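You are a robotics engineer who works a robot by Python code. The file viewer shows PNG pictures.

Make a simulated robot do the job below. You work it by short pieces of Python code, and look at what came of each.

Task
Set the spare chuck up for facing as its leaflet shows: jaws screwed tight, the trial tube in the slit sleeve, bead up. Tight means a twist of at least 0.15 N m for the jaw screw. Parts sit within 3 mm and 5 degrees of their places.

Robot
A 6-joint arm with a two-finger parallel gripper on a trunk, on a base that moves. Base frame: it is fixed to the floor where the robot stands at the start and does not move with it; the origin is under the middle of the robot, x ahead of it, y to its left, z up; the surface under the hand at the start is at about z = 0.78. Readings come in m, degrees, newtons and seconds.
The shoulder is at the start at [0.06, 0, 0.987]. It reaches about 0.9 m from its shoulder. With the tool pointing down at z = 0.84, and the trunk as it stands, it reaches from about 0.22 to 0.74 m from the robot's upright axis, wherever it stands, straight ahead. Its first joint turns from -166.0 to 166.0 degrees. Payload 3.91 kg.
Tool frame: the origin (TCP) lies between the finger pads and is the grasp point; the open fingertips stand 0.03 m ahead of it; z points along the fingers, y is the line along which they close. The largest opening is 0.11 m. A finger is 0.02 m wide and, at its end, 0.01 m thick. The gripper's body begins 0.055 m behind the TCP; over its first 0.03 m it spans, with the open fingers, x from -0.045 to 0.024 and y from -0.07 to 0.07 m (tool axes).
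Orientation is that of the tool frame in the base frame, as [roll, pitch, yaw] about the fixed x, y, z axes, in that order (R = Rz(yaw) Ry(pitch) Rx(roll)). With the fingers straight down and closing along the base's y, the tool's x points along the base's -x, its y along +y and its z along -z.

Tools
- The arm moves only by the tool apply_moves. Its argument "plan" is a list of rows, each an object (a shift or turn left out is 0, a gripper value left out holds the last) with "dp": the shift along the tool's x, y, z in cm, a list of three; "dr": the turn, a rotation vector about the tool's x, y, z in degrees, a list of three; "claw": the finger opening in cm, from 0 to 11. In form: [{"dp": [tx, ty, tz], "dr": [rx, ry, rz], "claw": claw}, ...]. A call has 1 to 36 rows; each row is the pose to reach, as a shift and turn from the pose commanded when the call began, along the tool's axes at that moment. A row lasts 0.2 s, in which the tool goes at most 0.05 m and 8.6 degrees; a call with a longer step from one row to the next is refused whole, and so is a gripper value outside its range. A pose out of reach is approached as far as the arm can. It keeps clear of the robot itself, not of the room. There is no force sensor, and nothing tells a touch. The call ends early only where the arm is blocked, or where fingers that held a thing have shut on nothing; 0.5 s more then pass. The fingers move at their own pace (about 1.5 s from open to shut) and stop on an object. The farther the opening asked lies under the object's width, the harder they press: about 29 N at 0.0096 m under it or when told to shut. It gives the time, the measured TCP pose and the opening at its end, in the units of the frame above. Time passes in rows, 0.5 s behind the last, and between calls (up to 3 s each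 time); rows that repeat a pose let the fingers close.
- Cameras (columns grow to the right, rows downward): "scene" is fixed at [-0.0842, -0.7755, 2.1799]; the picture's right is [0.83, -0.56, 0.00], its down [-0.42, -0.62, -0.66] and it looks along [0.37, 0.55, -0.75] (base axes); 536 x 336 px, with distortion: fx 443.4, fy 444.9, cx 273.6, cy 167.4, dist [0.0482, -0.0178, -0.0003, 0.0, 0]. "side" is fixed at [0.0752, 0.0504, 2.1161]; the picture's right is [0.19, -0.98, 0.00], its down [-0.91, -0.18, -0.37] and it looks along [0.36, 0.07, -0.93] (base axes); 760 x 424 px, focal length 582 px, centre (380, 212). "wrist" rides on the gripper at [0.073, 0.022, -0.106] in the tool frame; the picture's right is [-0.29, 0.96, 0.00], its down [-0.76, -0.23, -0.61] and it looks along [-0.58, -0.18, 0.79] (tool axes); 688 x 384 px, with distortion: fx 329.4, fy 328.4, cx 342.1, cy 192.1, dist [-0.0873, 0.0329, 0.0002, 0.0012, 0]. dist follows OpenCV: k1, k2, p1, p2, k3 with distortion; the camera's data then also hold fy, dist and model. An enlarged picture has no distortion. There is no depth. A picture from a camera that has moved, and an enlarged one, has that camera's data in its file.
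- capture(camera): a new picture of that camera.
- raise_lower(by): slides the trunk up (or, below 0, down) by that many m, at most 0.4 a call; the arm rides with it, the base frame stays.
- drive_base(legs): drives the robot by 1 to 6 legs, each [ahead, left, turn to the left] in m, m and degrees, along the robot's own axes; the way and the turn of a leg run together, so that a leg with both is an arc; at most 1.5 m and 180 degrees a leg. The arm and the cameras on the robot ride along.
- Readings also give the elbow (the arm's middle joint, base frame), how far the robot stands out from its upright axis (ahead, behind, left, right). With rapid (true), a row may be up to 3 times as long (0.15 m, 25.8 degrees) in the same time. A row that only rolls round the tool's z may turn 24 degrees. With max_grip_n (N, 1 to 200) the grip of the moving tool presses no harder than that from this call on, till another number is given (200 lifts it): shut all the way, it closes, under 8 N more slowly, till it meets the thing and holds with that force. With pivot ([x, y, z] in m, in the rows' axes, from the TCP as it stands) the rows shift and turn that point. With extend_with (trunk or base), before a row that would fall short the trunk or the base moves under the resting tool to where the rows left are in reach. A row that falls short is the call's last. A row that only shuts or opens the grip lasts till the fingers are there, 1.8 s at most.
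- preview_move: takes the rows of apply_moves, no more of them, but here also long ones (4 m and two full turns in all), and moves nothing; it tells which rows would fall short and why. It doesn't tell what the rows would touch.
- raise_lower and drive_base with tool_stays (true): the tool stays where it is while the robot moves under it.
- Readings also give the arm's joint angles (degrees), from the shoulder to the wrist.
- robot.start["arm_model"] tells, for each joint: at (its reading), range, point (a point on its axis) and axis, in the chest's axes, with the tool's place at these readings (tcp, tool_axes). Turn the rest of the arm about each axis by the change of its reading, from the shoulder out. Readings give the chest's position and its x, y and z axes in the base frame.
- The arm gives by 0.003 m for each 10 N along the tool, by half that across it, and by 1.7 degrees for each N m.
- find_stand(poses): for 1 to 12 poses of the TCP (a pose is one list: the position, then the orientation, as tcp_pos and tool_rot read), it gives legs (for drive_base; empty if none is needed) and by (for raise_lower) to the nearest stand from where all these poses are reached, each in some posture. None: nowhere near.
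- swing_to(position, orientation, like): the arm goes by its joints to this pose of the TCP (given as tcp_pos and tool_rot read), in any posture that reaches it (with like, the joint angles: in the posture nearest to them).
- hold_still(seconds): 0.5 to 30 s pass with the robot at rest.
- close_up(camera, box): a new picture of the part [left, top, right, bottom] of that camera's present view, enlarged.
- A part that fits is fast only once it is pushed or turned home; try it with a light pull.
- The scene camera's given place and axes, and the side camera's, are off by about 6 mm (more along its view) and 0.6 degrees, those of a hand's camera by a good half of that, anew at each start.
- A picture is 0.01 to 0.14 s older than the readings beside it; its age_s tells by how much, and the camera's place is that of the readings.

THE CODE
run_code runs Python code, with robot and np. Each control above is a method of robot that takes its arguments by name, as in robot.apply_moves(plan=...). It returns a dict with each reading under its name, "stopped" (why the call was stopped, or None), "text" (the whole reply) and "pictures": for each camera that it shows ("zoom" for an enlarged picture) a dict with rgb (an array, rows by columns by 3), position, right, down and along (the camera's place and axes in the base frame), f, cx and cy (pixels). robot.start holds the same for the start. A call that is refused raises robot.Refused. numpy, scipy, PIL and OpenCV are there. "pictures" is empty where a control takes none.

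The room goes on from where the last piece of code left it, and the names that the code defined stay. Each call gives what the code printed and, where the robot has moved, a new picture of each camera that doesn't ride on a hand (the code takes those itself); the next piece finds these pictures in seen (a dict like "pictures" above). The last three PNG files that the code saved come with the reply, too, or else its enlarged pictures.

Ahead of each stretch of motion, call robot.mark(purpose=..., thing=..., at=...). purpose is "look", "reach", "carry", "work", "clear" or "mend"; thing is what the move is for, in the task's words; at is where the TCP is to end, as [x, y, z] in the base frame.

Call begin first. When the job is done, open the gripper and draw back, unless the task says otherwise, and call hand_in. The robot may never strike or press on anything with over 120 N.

Request:
begin()

```text
The code runs in /workdir/runs/start0.
clock: 0.0
tcp_pos: [0.3805, 0.1151, 1.1441]
tool_rot: [180.0, 0.1, 179.9]
finger_gap: 0.1101
joint angles: [-19.8, 5.2, 0.0, 80.2, 0.0, 94.6, 19.8]
elbow: [0.0645, 0.002, 1.3531]
trunk travel left (down, up): [-0.427, 0.163]
robot x, y, heading: [0.005, -0.0004, 0.0]
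stands out: [0.43, 0.296, 0.296, 0.296]
chest position: [-0.0008, -0.0008, 0.9878]
chest axes: [[1.0, 0.0, -0.0002], [0.0, 1.0, -0.0006], [0.0002, 0.0006, 1.0]]
at 0 s; pictures: scene, side
```

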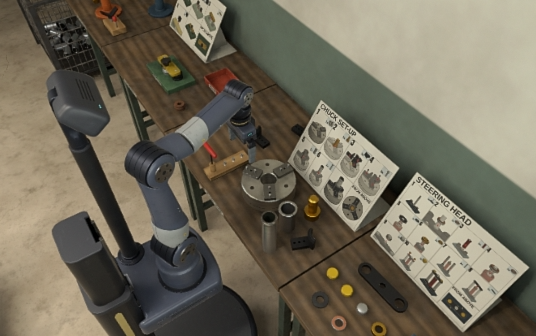

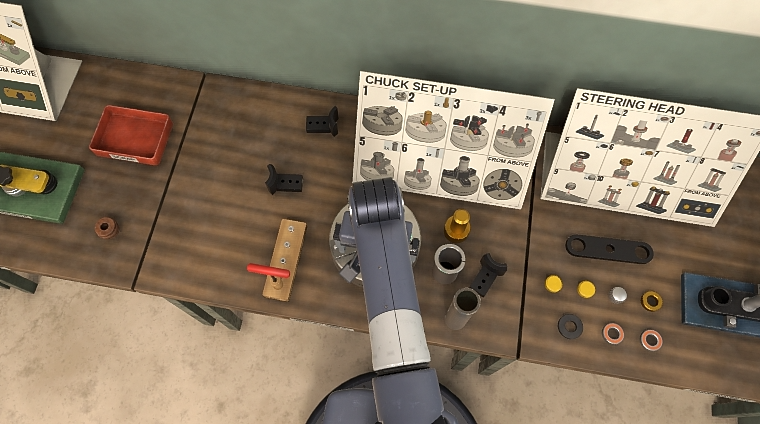

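```python
from PIL import Image
import json
def sv(p,name):
    Image.fromarray(p['rgb']).save(name)
r=robot.close_up(camera='side',box=[350,65,560,215])
print(r['text'])
p=r['pictures']['zoom']; print({k:v for k,v in p.items() if k!='rgb'}, p['rgb'].shape)
sv(p,'a.png')
r=robot.close_up(camera='scene',box=[280,95,410,235])
sv(r['pictures']['zoom'],'b.png')
r=robot.capture(camera='wrist')
sv(r['pictures']['wrist'],'c.png')
print(robot.start['arm_model'])
```

```text
2.83 times; it has an f, cx and cy of its own
{'position': array([0.0752, 0.0504, 2.1161]), 'right': array([ 0.1901, -0.9818,  0.    ]), 'down': array([-0.9129, -0.1768, -0.368 ]), 'along': array([ 0.3613,  0.07  , -0.9298]), 'f': 1646.4, 'cx': 168.0, 'cy': 415.5, 'age_s': 0.04} (424, 760, 3)
{'at': [-19.78, 5.22, 0.0, 80.16, 0.0, 94.62, 19.78], 'range': [[-164.0, 164.0], [-84.0, 118.0], [0.0, 0.0], [2.0, 152.0], [-164.0, 164.0], [-115.0, 115.0], [-172.0, 172.0]], 'point': [[0.0598, -0.0005, -0.1655], [0.0598, -0.0006, 0.0002], [0.0691, 0.0027, 0.1089], [0.0627, 0.0002, 0.3654], [0.1659, 0.0373, 0.3442], [0.3802, 0.1144, 0.3627], [0.3802, 0.1144, 0.2927]], 'axis': [[0.0002, 0.0006, -1.0], [-0.3384, 0.941, 0.0005], [0.0, 0.0, 0.0], [-0.3384, 0.941, 0.0005], [0.9379, 0.3372, 0.081], [-0.3384, 0.941, 0.0005], [0.0002, 0.0006, -1.0]], 'slides': [False, False, False, False, False, False, False], 'tcp': [0.3802, 0.1145, 0.1577], 'tool_axes': [[-1.0, 0.0001, -0.0002], [0.0001, 1.0, 0.0006], [0.0002, 0.0006, -1.0]]}
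at 0 s; pictures: a.png, b.png, c.png
```

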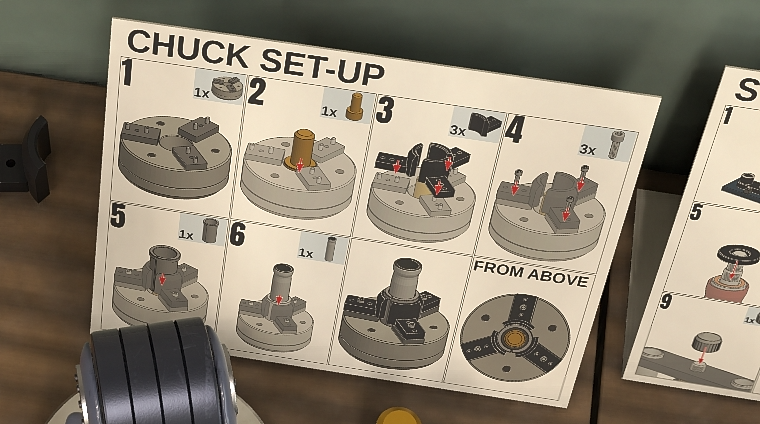

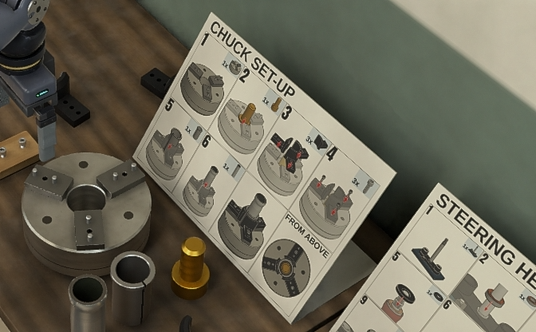

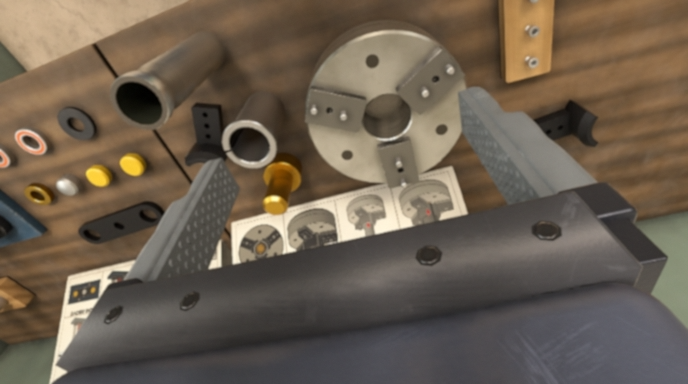

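```python
def zoom(cam,box,name=None,up=1):
    r=robot.close_up(camera=cam,box=box)
    p=r['pictures']['zoom']
    if name:
        im=Image.fromarray(p['rgb'])
        if up!=1: im=im.resize((int(im.width*up),int(im.height*up)),Image.LANCZOS)
        im.save(name)
    return p
zoom('side',[358,83,458,143],'a.png',1.6)
zoom('side',[445,95,550,160],'b.png',1.6)
zoom('side',[435,148,540,208],'c.png',1.6);
```

```text
at 0 s; pictures: a.png, b.png, c.png
```

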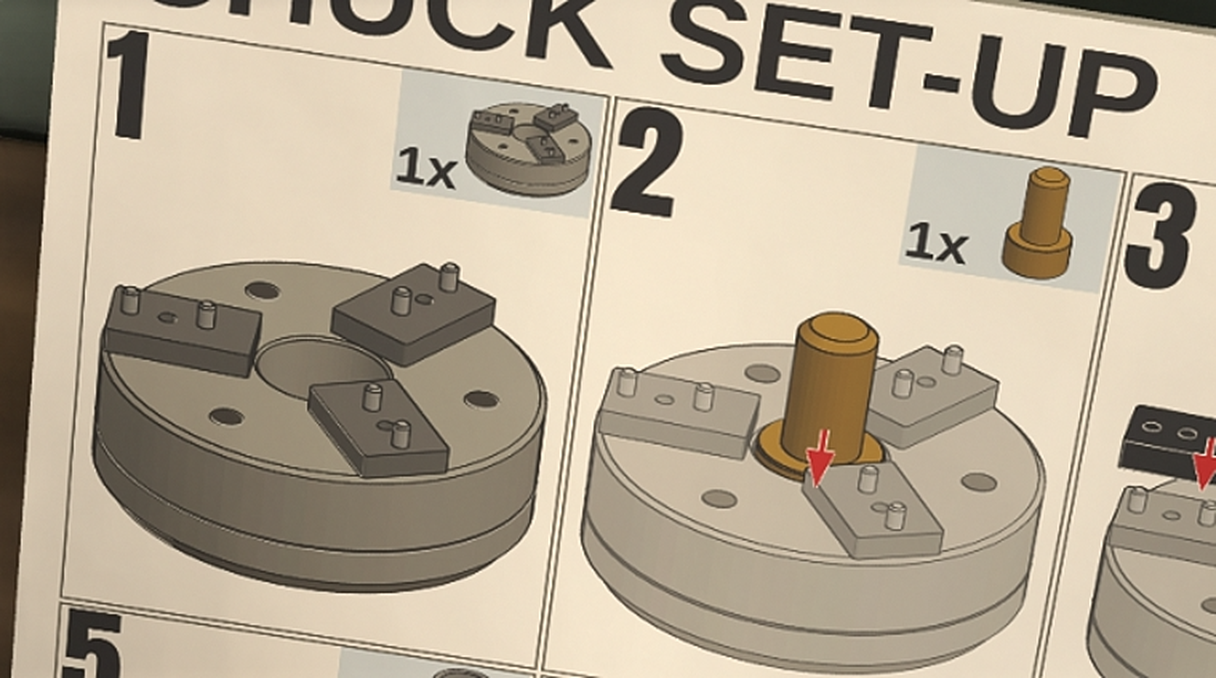

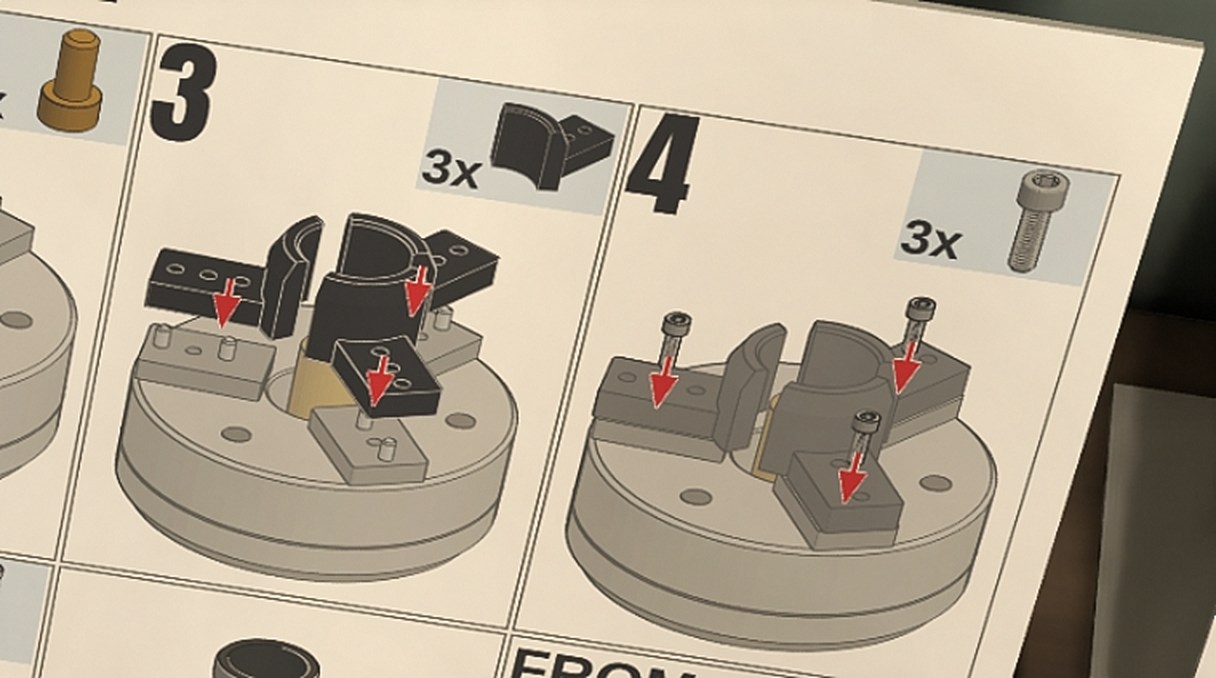

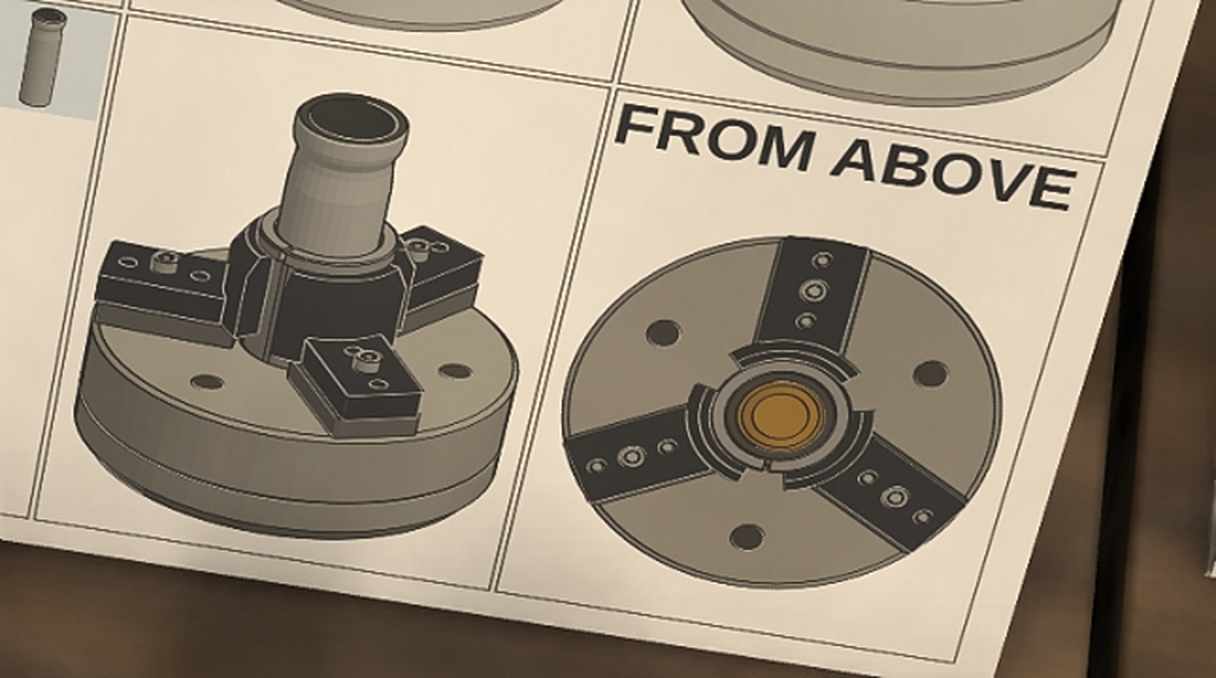

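```python
zoom('side',[352,135,452,195],'a.png',1.6)
zoom('side',[225,210,345,310],'b.png',1.6)
zoom('side',[410,200,530,335],'c.png',1.6);
```

```text
at 0 s; pictures: a.png, b.png, c.png
```

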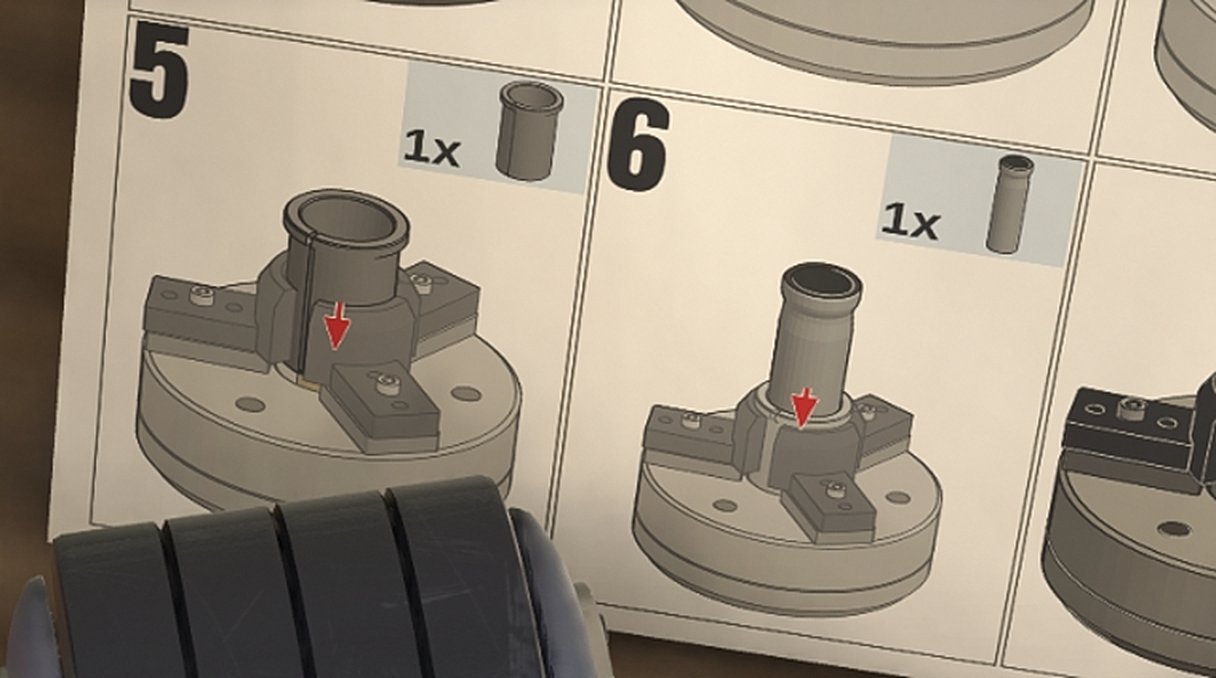

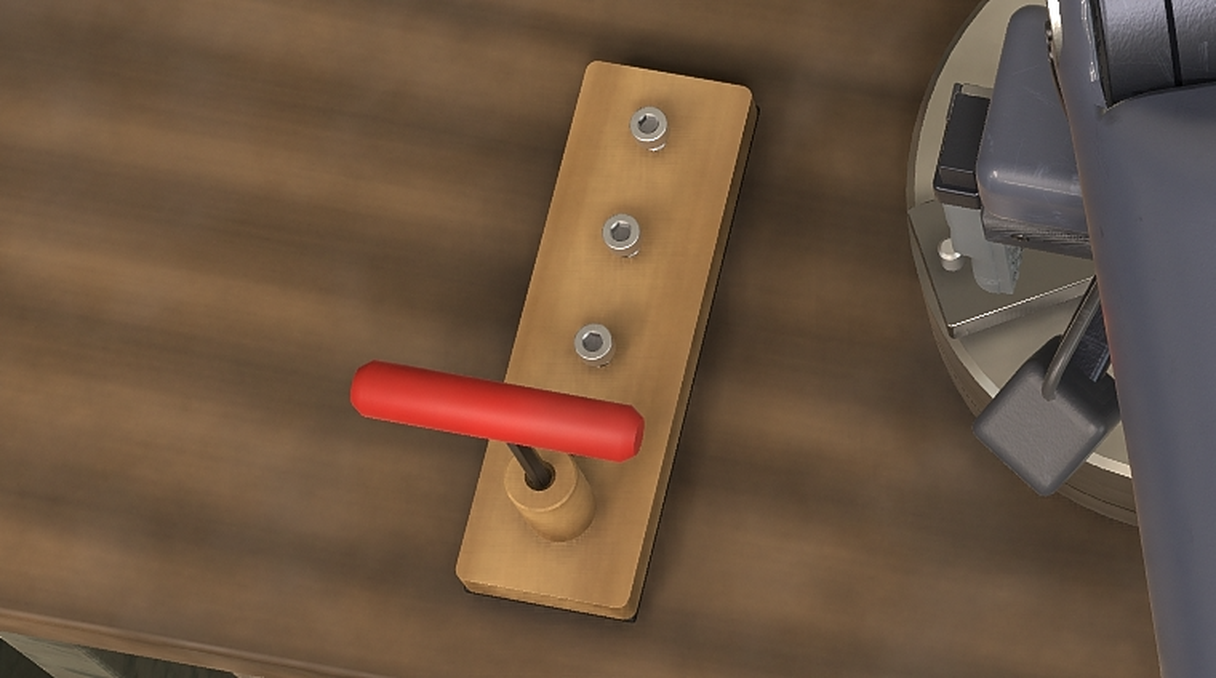

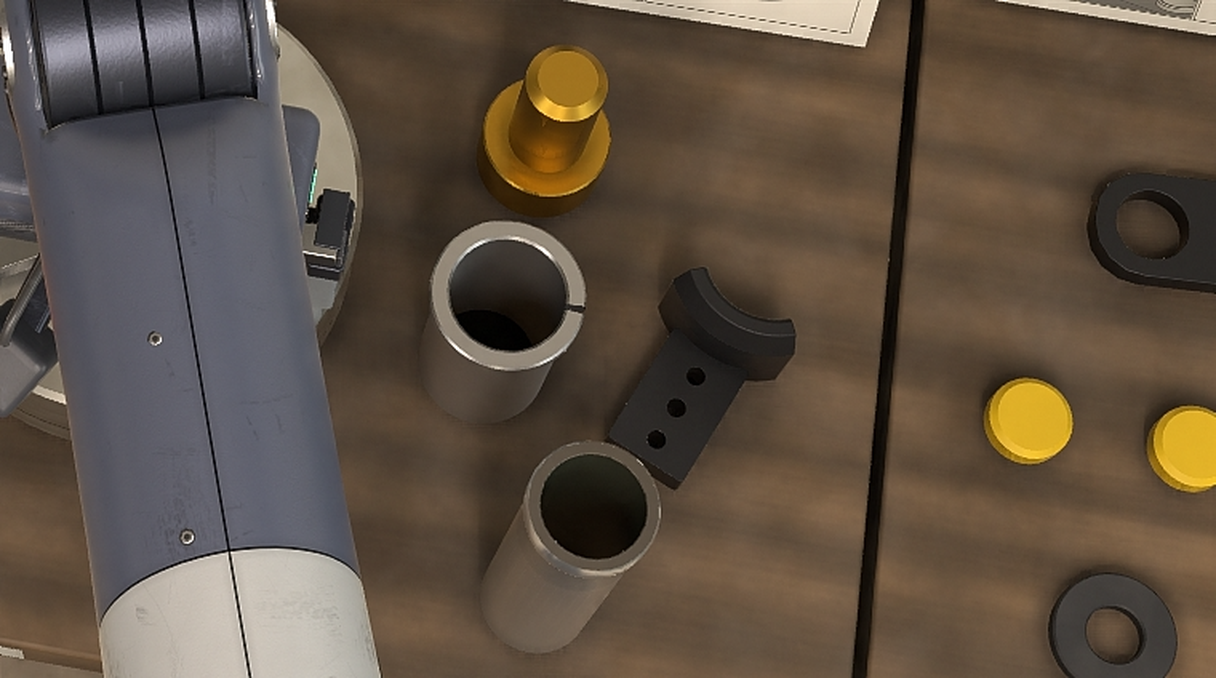

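```python
zoom('side',[250,100,350,200],'a.png',1.6)
zoom('scene',[235,150,335,260],'b.png',2.2)
zoom('scene',[185,115,285,185],'c.png',2.2);
```

```text
at 0 s; pictures: a.png, b.png, c.png
```

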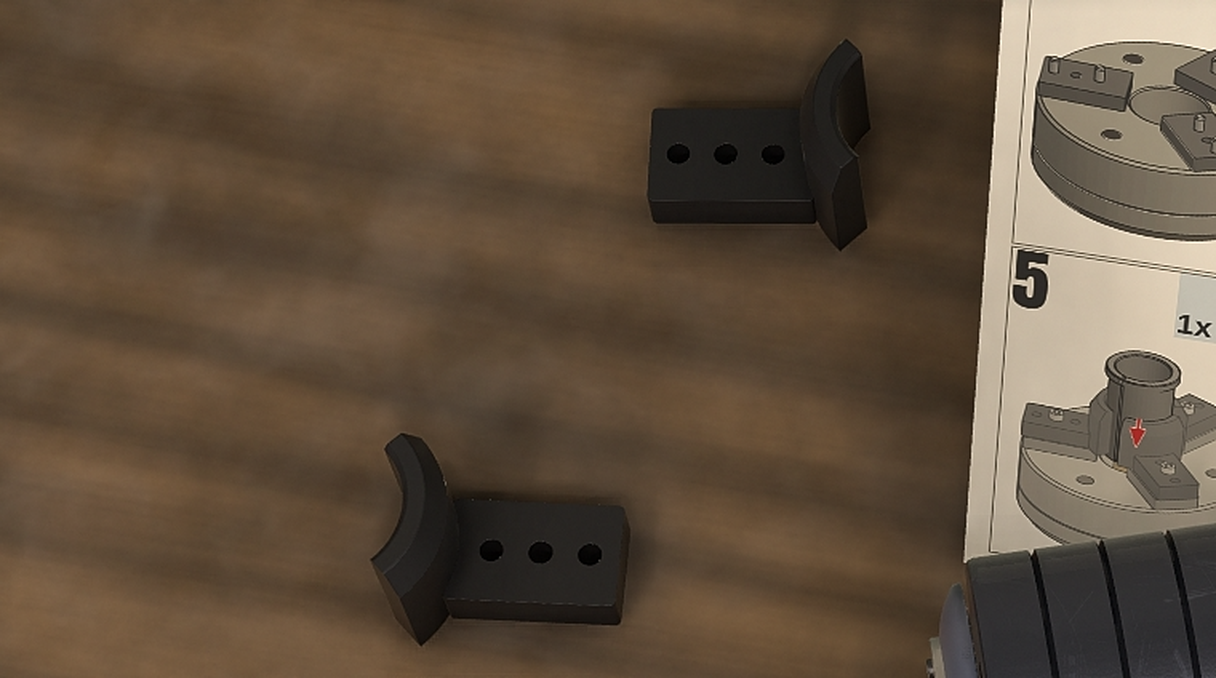

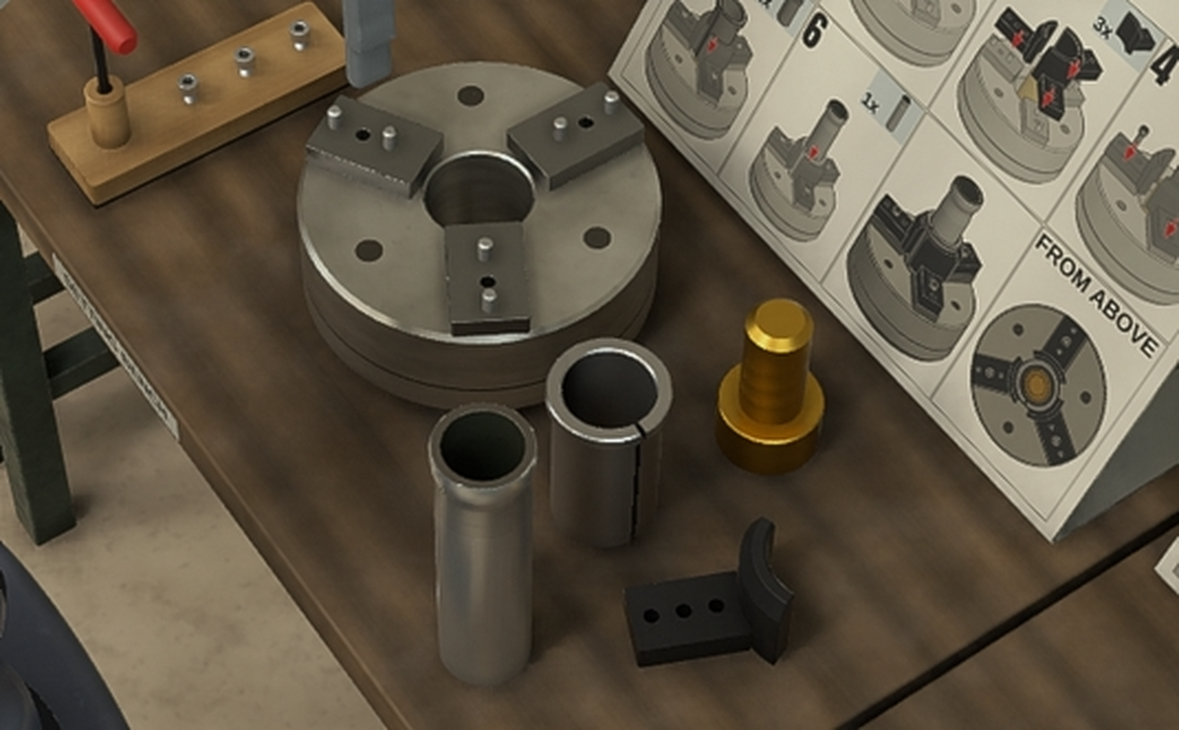

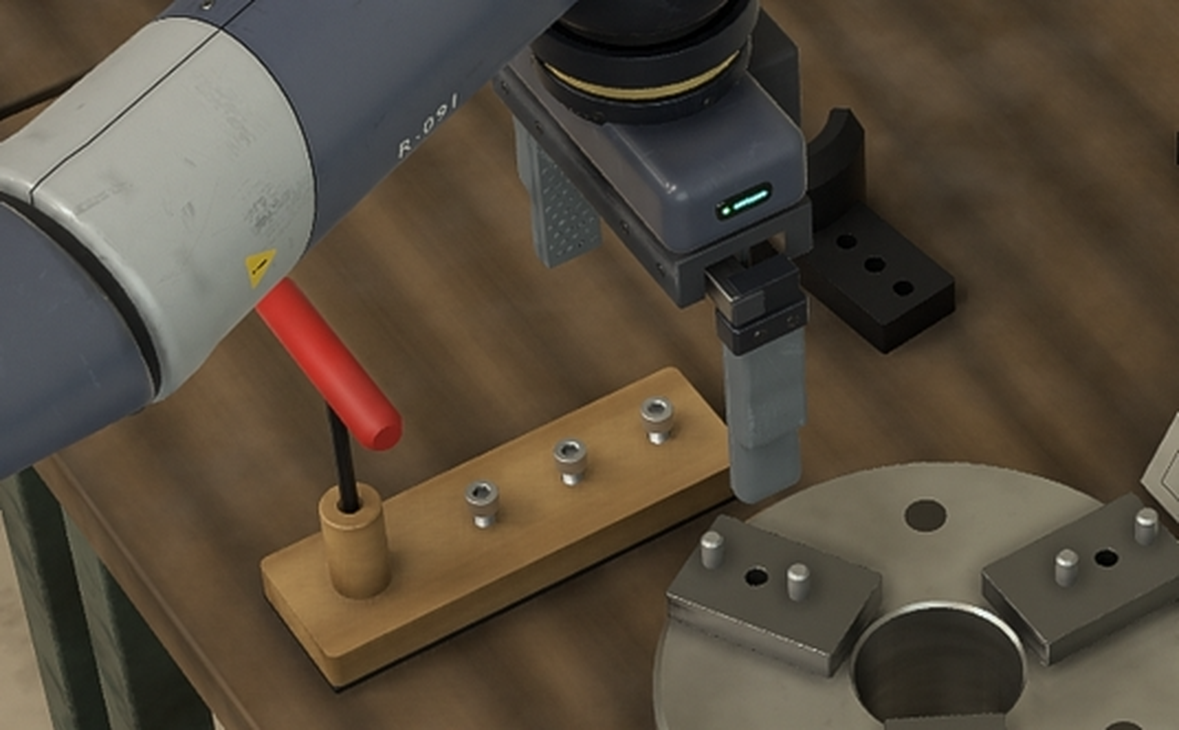

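```python
p=zoom('wrist',[290,10,480,200],'a.png',1.8);print({k:v for k,v in p.items() if k!='rgb'}, p['rgb'].shape)
zoom('wrist',[100,20,320,220],'b.png',1.8)
zoom('wrist',[470,0,620,150],'c.png',1.8);
print({k:v for k,v in robot.start.items() if k not in('pictures','arm_model')})
```

```text
{'position': array([0.3082, 0.1386, 1.2497]), 'right': array([ 2.899e-01,  9.571e-01, -9.000e-04]), 'down': array([ 0.7605, -0.2298,  0.6073]), 'along': array([ 0.5811, -0.1768, -0.7945]), 'f': 637.7, 'cx': 257.7, 'cy': 366.6, 'age_s': 0.032} (382, 688, 3)
{'stopped': None, 'text': 'clock: 0.0\ntcp_pos: [0.3805, 0.1151, 1.1441]\ntool_rot: [180.0, 0.1, 179.9]\nfinger_gap: 0.1101\njoint angles: [-19.8, 5.2, 0.0, 80.2, 0.0, 94.6, 19.8]\nelbow: [0.0645, 0.002, 1.3531]\ntrunk travel left (down, up): [-0.427, 0.163]\nrobot x, y, heading: [0.005, -0.0004, 0.0]\nstands out: [0.43, 0.296, 0.296, 0.296]\nchest position: [-0.0008, -0.0008, 0.9878]\nchest axes: [[1.0, 0.0, -0.0002], [0.0, 1.0, -0.0006], [0.0002, 0.0006, 1.0]]', 'clock': 0.0, 'tcp_pos': [0.3805, 0.1151, 1.1441], 'tool_rot': [180.0, 0.1, 179.9], 'finger_gap': 0.1101, 'joint angles': [-19.8, 5.2, 0.0, 80.2, 0.0, 94.6, 19.8], 'elbow': [0.0645, 0.002, 1.3531], 'trunk travel left (down, up)': [-0.427, 0.163], 'robot x, y, heading': [0.005, -0.0004, 0.0], 'stands out': [0.43, 0.296, 0.296, 0.296], 'chest position': [-0.0008, -0.0008, 0.9878], 'chest axes': [[1.0, 0.0, -0.0002], [0.0, 1.0, -0.0006], [0.0002, 0.0006, 1.0]]}
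at 0 s; pictures: a.png, b.png, c.png
```

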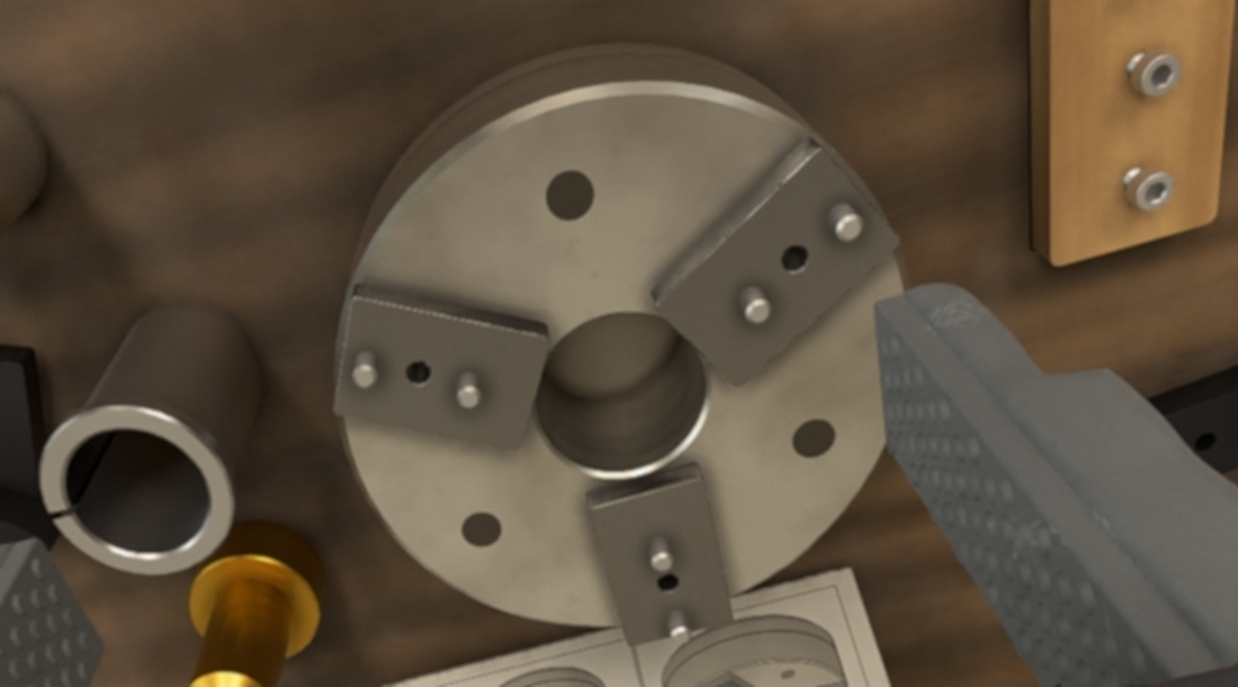

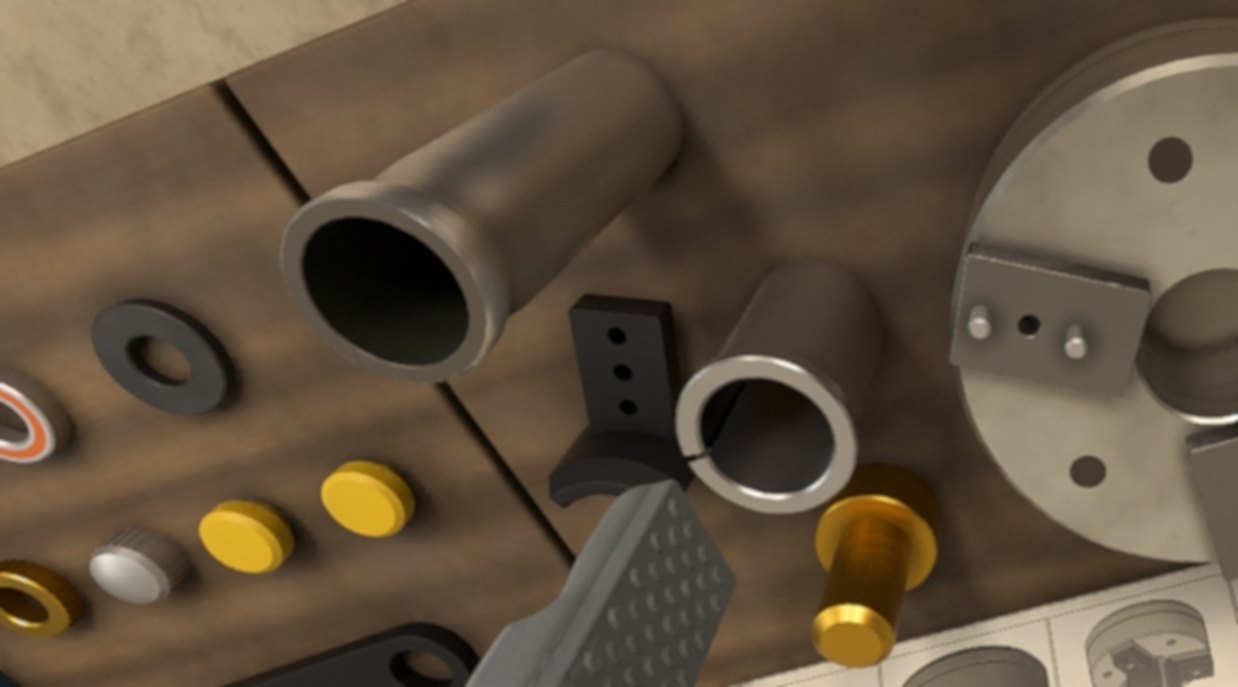

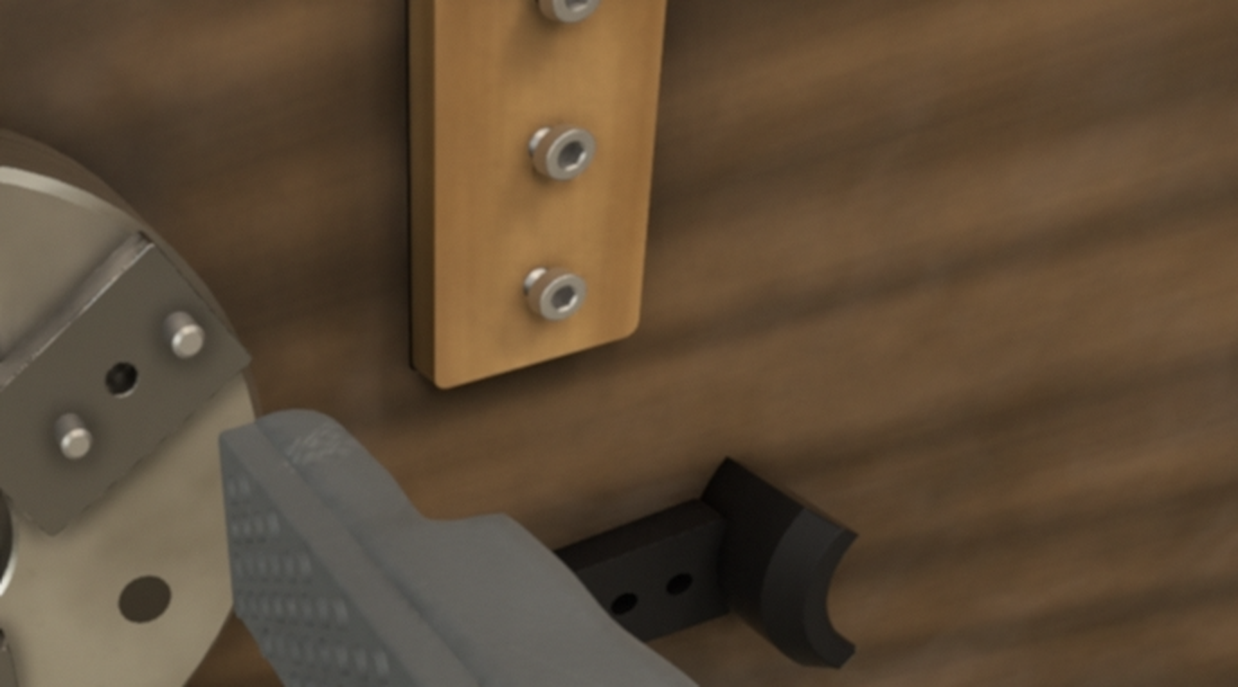

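```python
import time, cv2, pickle
from scipy.spatial.transform import Rotation as Rot
from scipy.optimize import least_squares
from scipy import ndimage as ndi
def pose_of(r):
    return np.array(r['tcp_pos'],float), Rot.from_euler('xyz',r['tool_rot'],degrees=True).as_matrix()
SZ={'side':(760,424),'scene':(536,336),'wrist':(688,384)}
F0={'side':582.,'scene':443.4,'wrist':329.4}
last=robot.start
V={}
def mosaic(name,cam,box,z=6):
    W,H=SZ[cam]; tw,th=W/z,H/z
    l,t,r_,b=box
    nx=max(1,int(np.ceil((r_-l-tw)/(tw*0.88)-1e-9))+1); ny=max(1,int(np.ceil((b-t-th)/(th*0.88)-1e-9))+1)
    xs=np.linspace(l,r_-tw,nx) if nx>1 else [np.clip((l+r_-tw)/2,0,W-tw)]
    ys=np.linspace(t,b-th,ny) if ny>1 else [np.clip((t+b-th)/2,0,H-th)]
    tiles=[robot.close_up(camera=cam,box=[int(round(x)),int(round(y)),int(round(x+tw)),int(round(y+th))])['pictures']['zoom'] for y in ys for x in xs]
    f=F0[cam]*z
    u0=min((0-p['cx'])/p['f'] for p in tiles);u1=max((p['rgb'].shape[1]-p['cx'])/p['f'] for p in tiles)
    v0=min((0-p['cy'])/p['f'] for p in tiles);v1=max((p['rgb'].shape[0]-p['cy'])/p['f'] for p in tiles)
    cx=-u0*f;cy=-v0*f;w=int((u1-u0)*f);h=int((v1-v0)*f)
    acc=np.zeros((h,w,3),np.float32);wt=np.zeros((h,w),np.float32)
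    for p in tiles:
        s=f/p['f']
        # continuous coords: index+0.5
        M=np.array([[s,0,cx+s*(0.5-p['cx'])],[0,s,cy+s*(0.5-p['cy'])]])
        hh,ww=p['rgb'].shape[:2]
        m=np.minimum(np.minimum(np.arange(hh),np.arange(hh)[::-1])[:,None],np.minimum(np.arange(ww),np.arange(ww)[::-1])[None,:]).astype(np.float32)
        m=np.clip(m-2,0,25)
        mm=cv2.warpAffine(m,M,(w,h));acc+=cv2.warpAffine(p['rgb'].astype(np.float32),M,(w,h),flags=cv2.INTER_CUBIC)*mm[...,None];wt+=mm
    img=np.clip(acc/np.maximum(wt,1e-6)[...,None],0,255).astype(np.uint8)
    p=tiles[0]
    Rc=np.array([p['right'],p['down'],p['along']]).T
    U,_,Vt=np.linalg.svd(Rc);Rc=U@Vt
    V[name]=dict(cam=cam,rgb=img,f=f,cx=cx,cy=cy,pos=np.array(p['position']),R=Rc,tcp=pose_of(last),gap=last['finger_gap'])
    return V[name]
t=time.time()
mosaic('S0','side',[235,95,535,345]);print(time.time()-t)
mosaic('C0','scene',[190,110,340,262]);print(time.time()-t)
mosaic('W0','wrist',[100,0,620,230],z=4);print(time.time()-t)
for k in V: print(k,V[k]['rgb'].shape); Image.fromarray(V[k]['rgb']).save(k+'.png')
```

```text
6.166255950927734
8.46455693244934
14.469787359237671
S0 (1498, 1800, 3)
C0 (907, 905, 3)
W0 (979, 2224, 3)
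at 0 s; pictures: S0.png, C0.png
```

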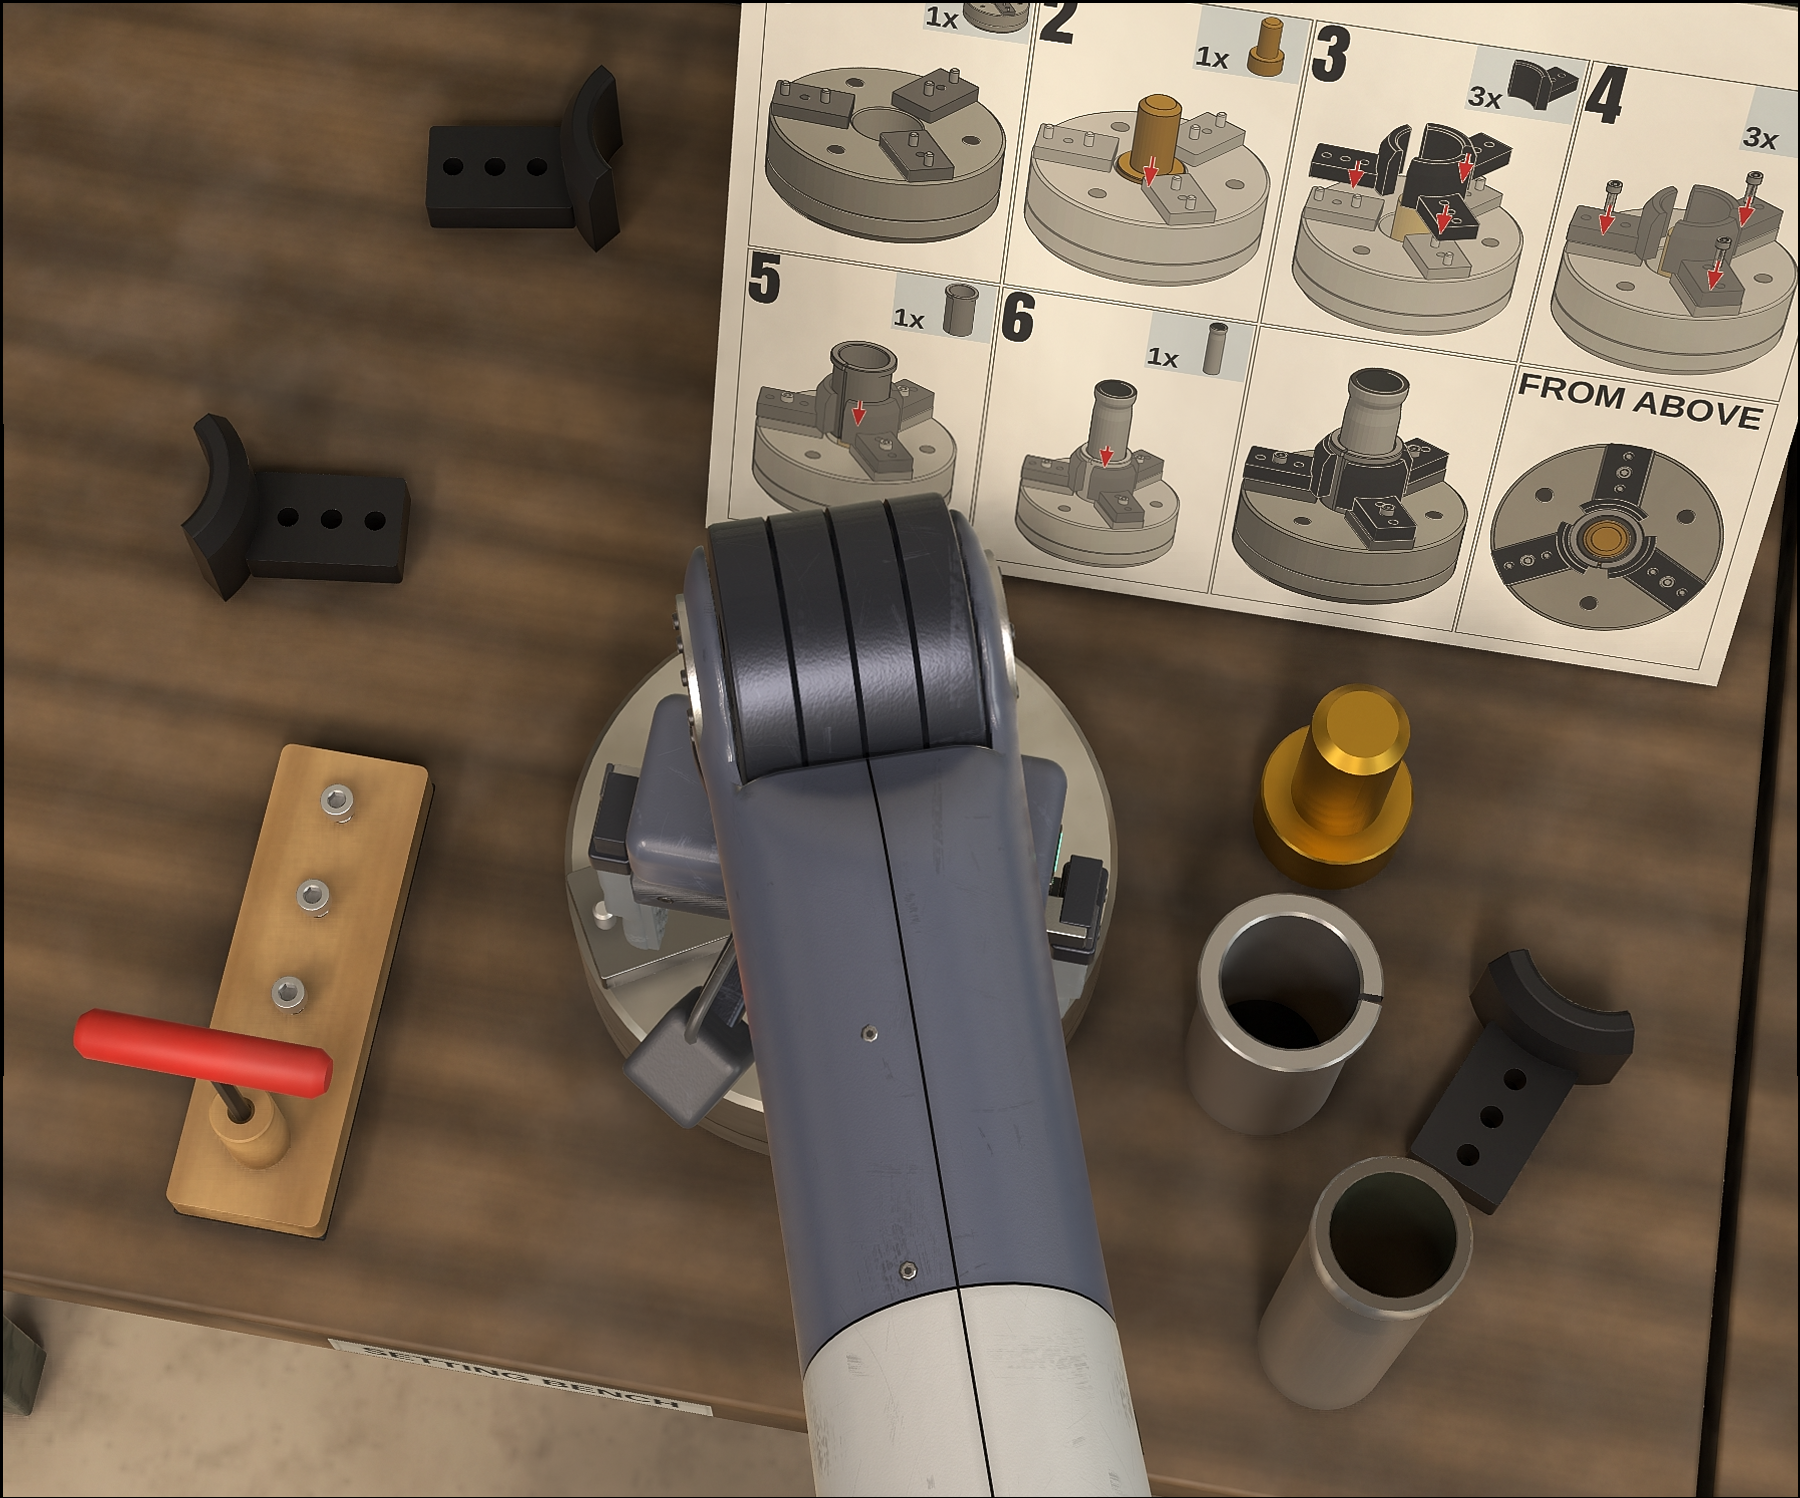

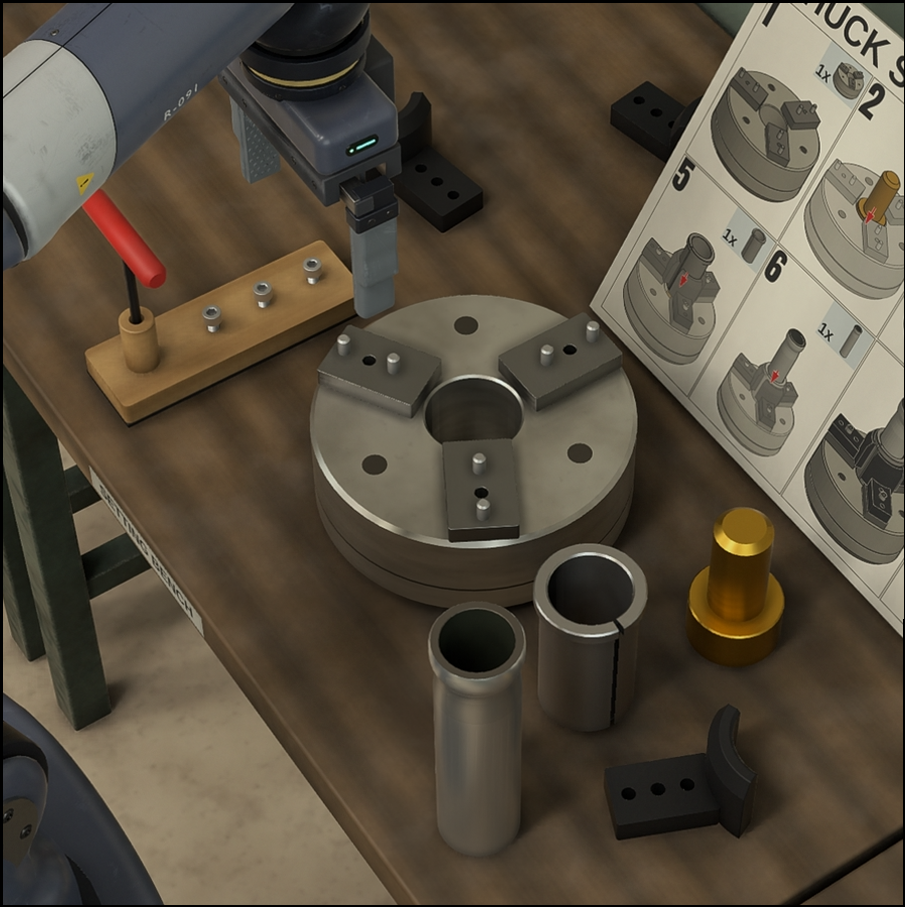

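```python
Image.fromarray(V['W0']['rgb'][:,:1200]).save('a.png')
Image.fromarray(V['W0']['rgb'][:,1000:]).save('b.png')
```

```text
at 0 s; pictures: a.png, b.png
```

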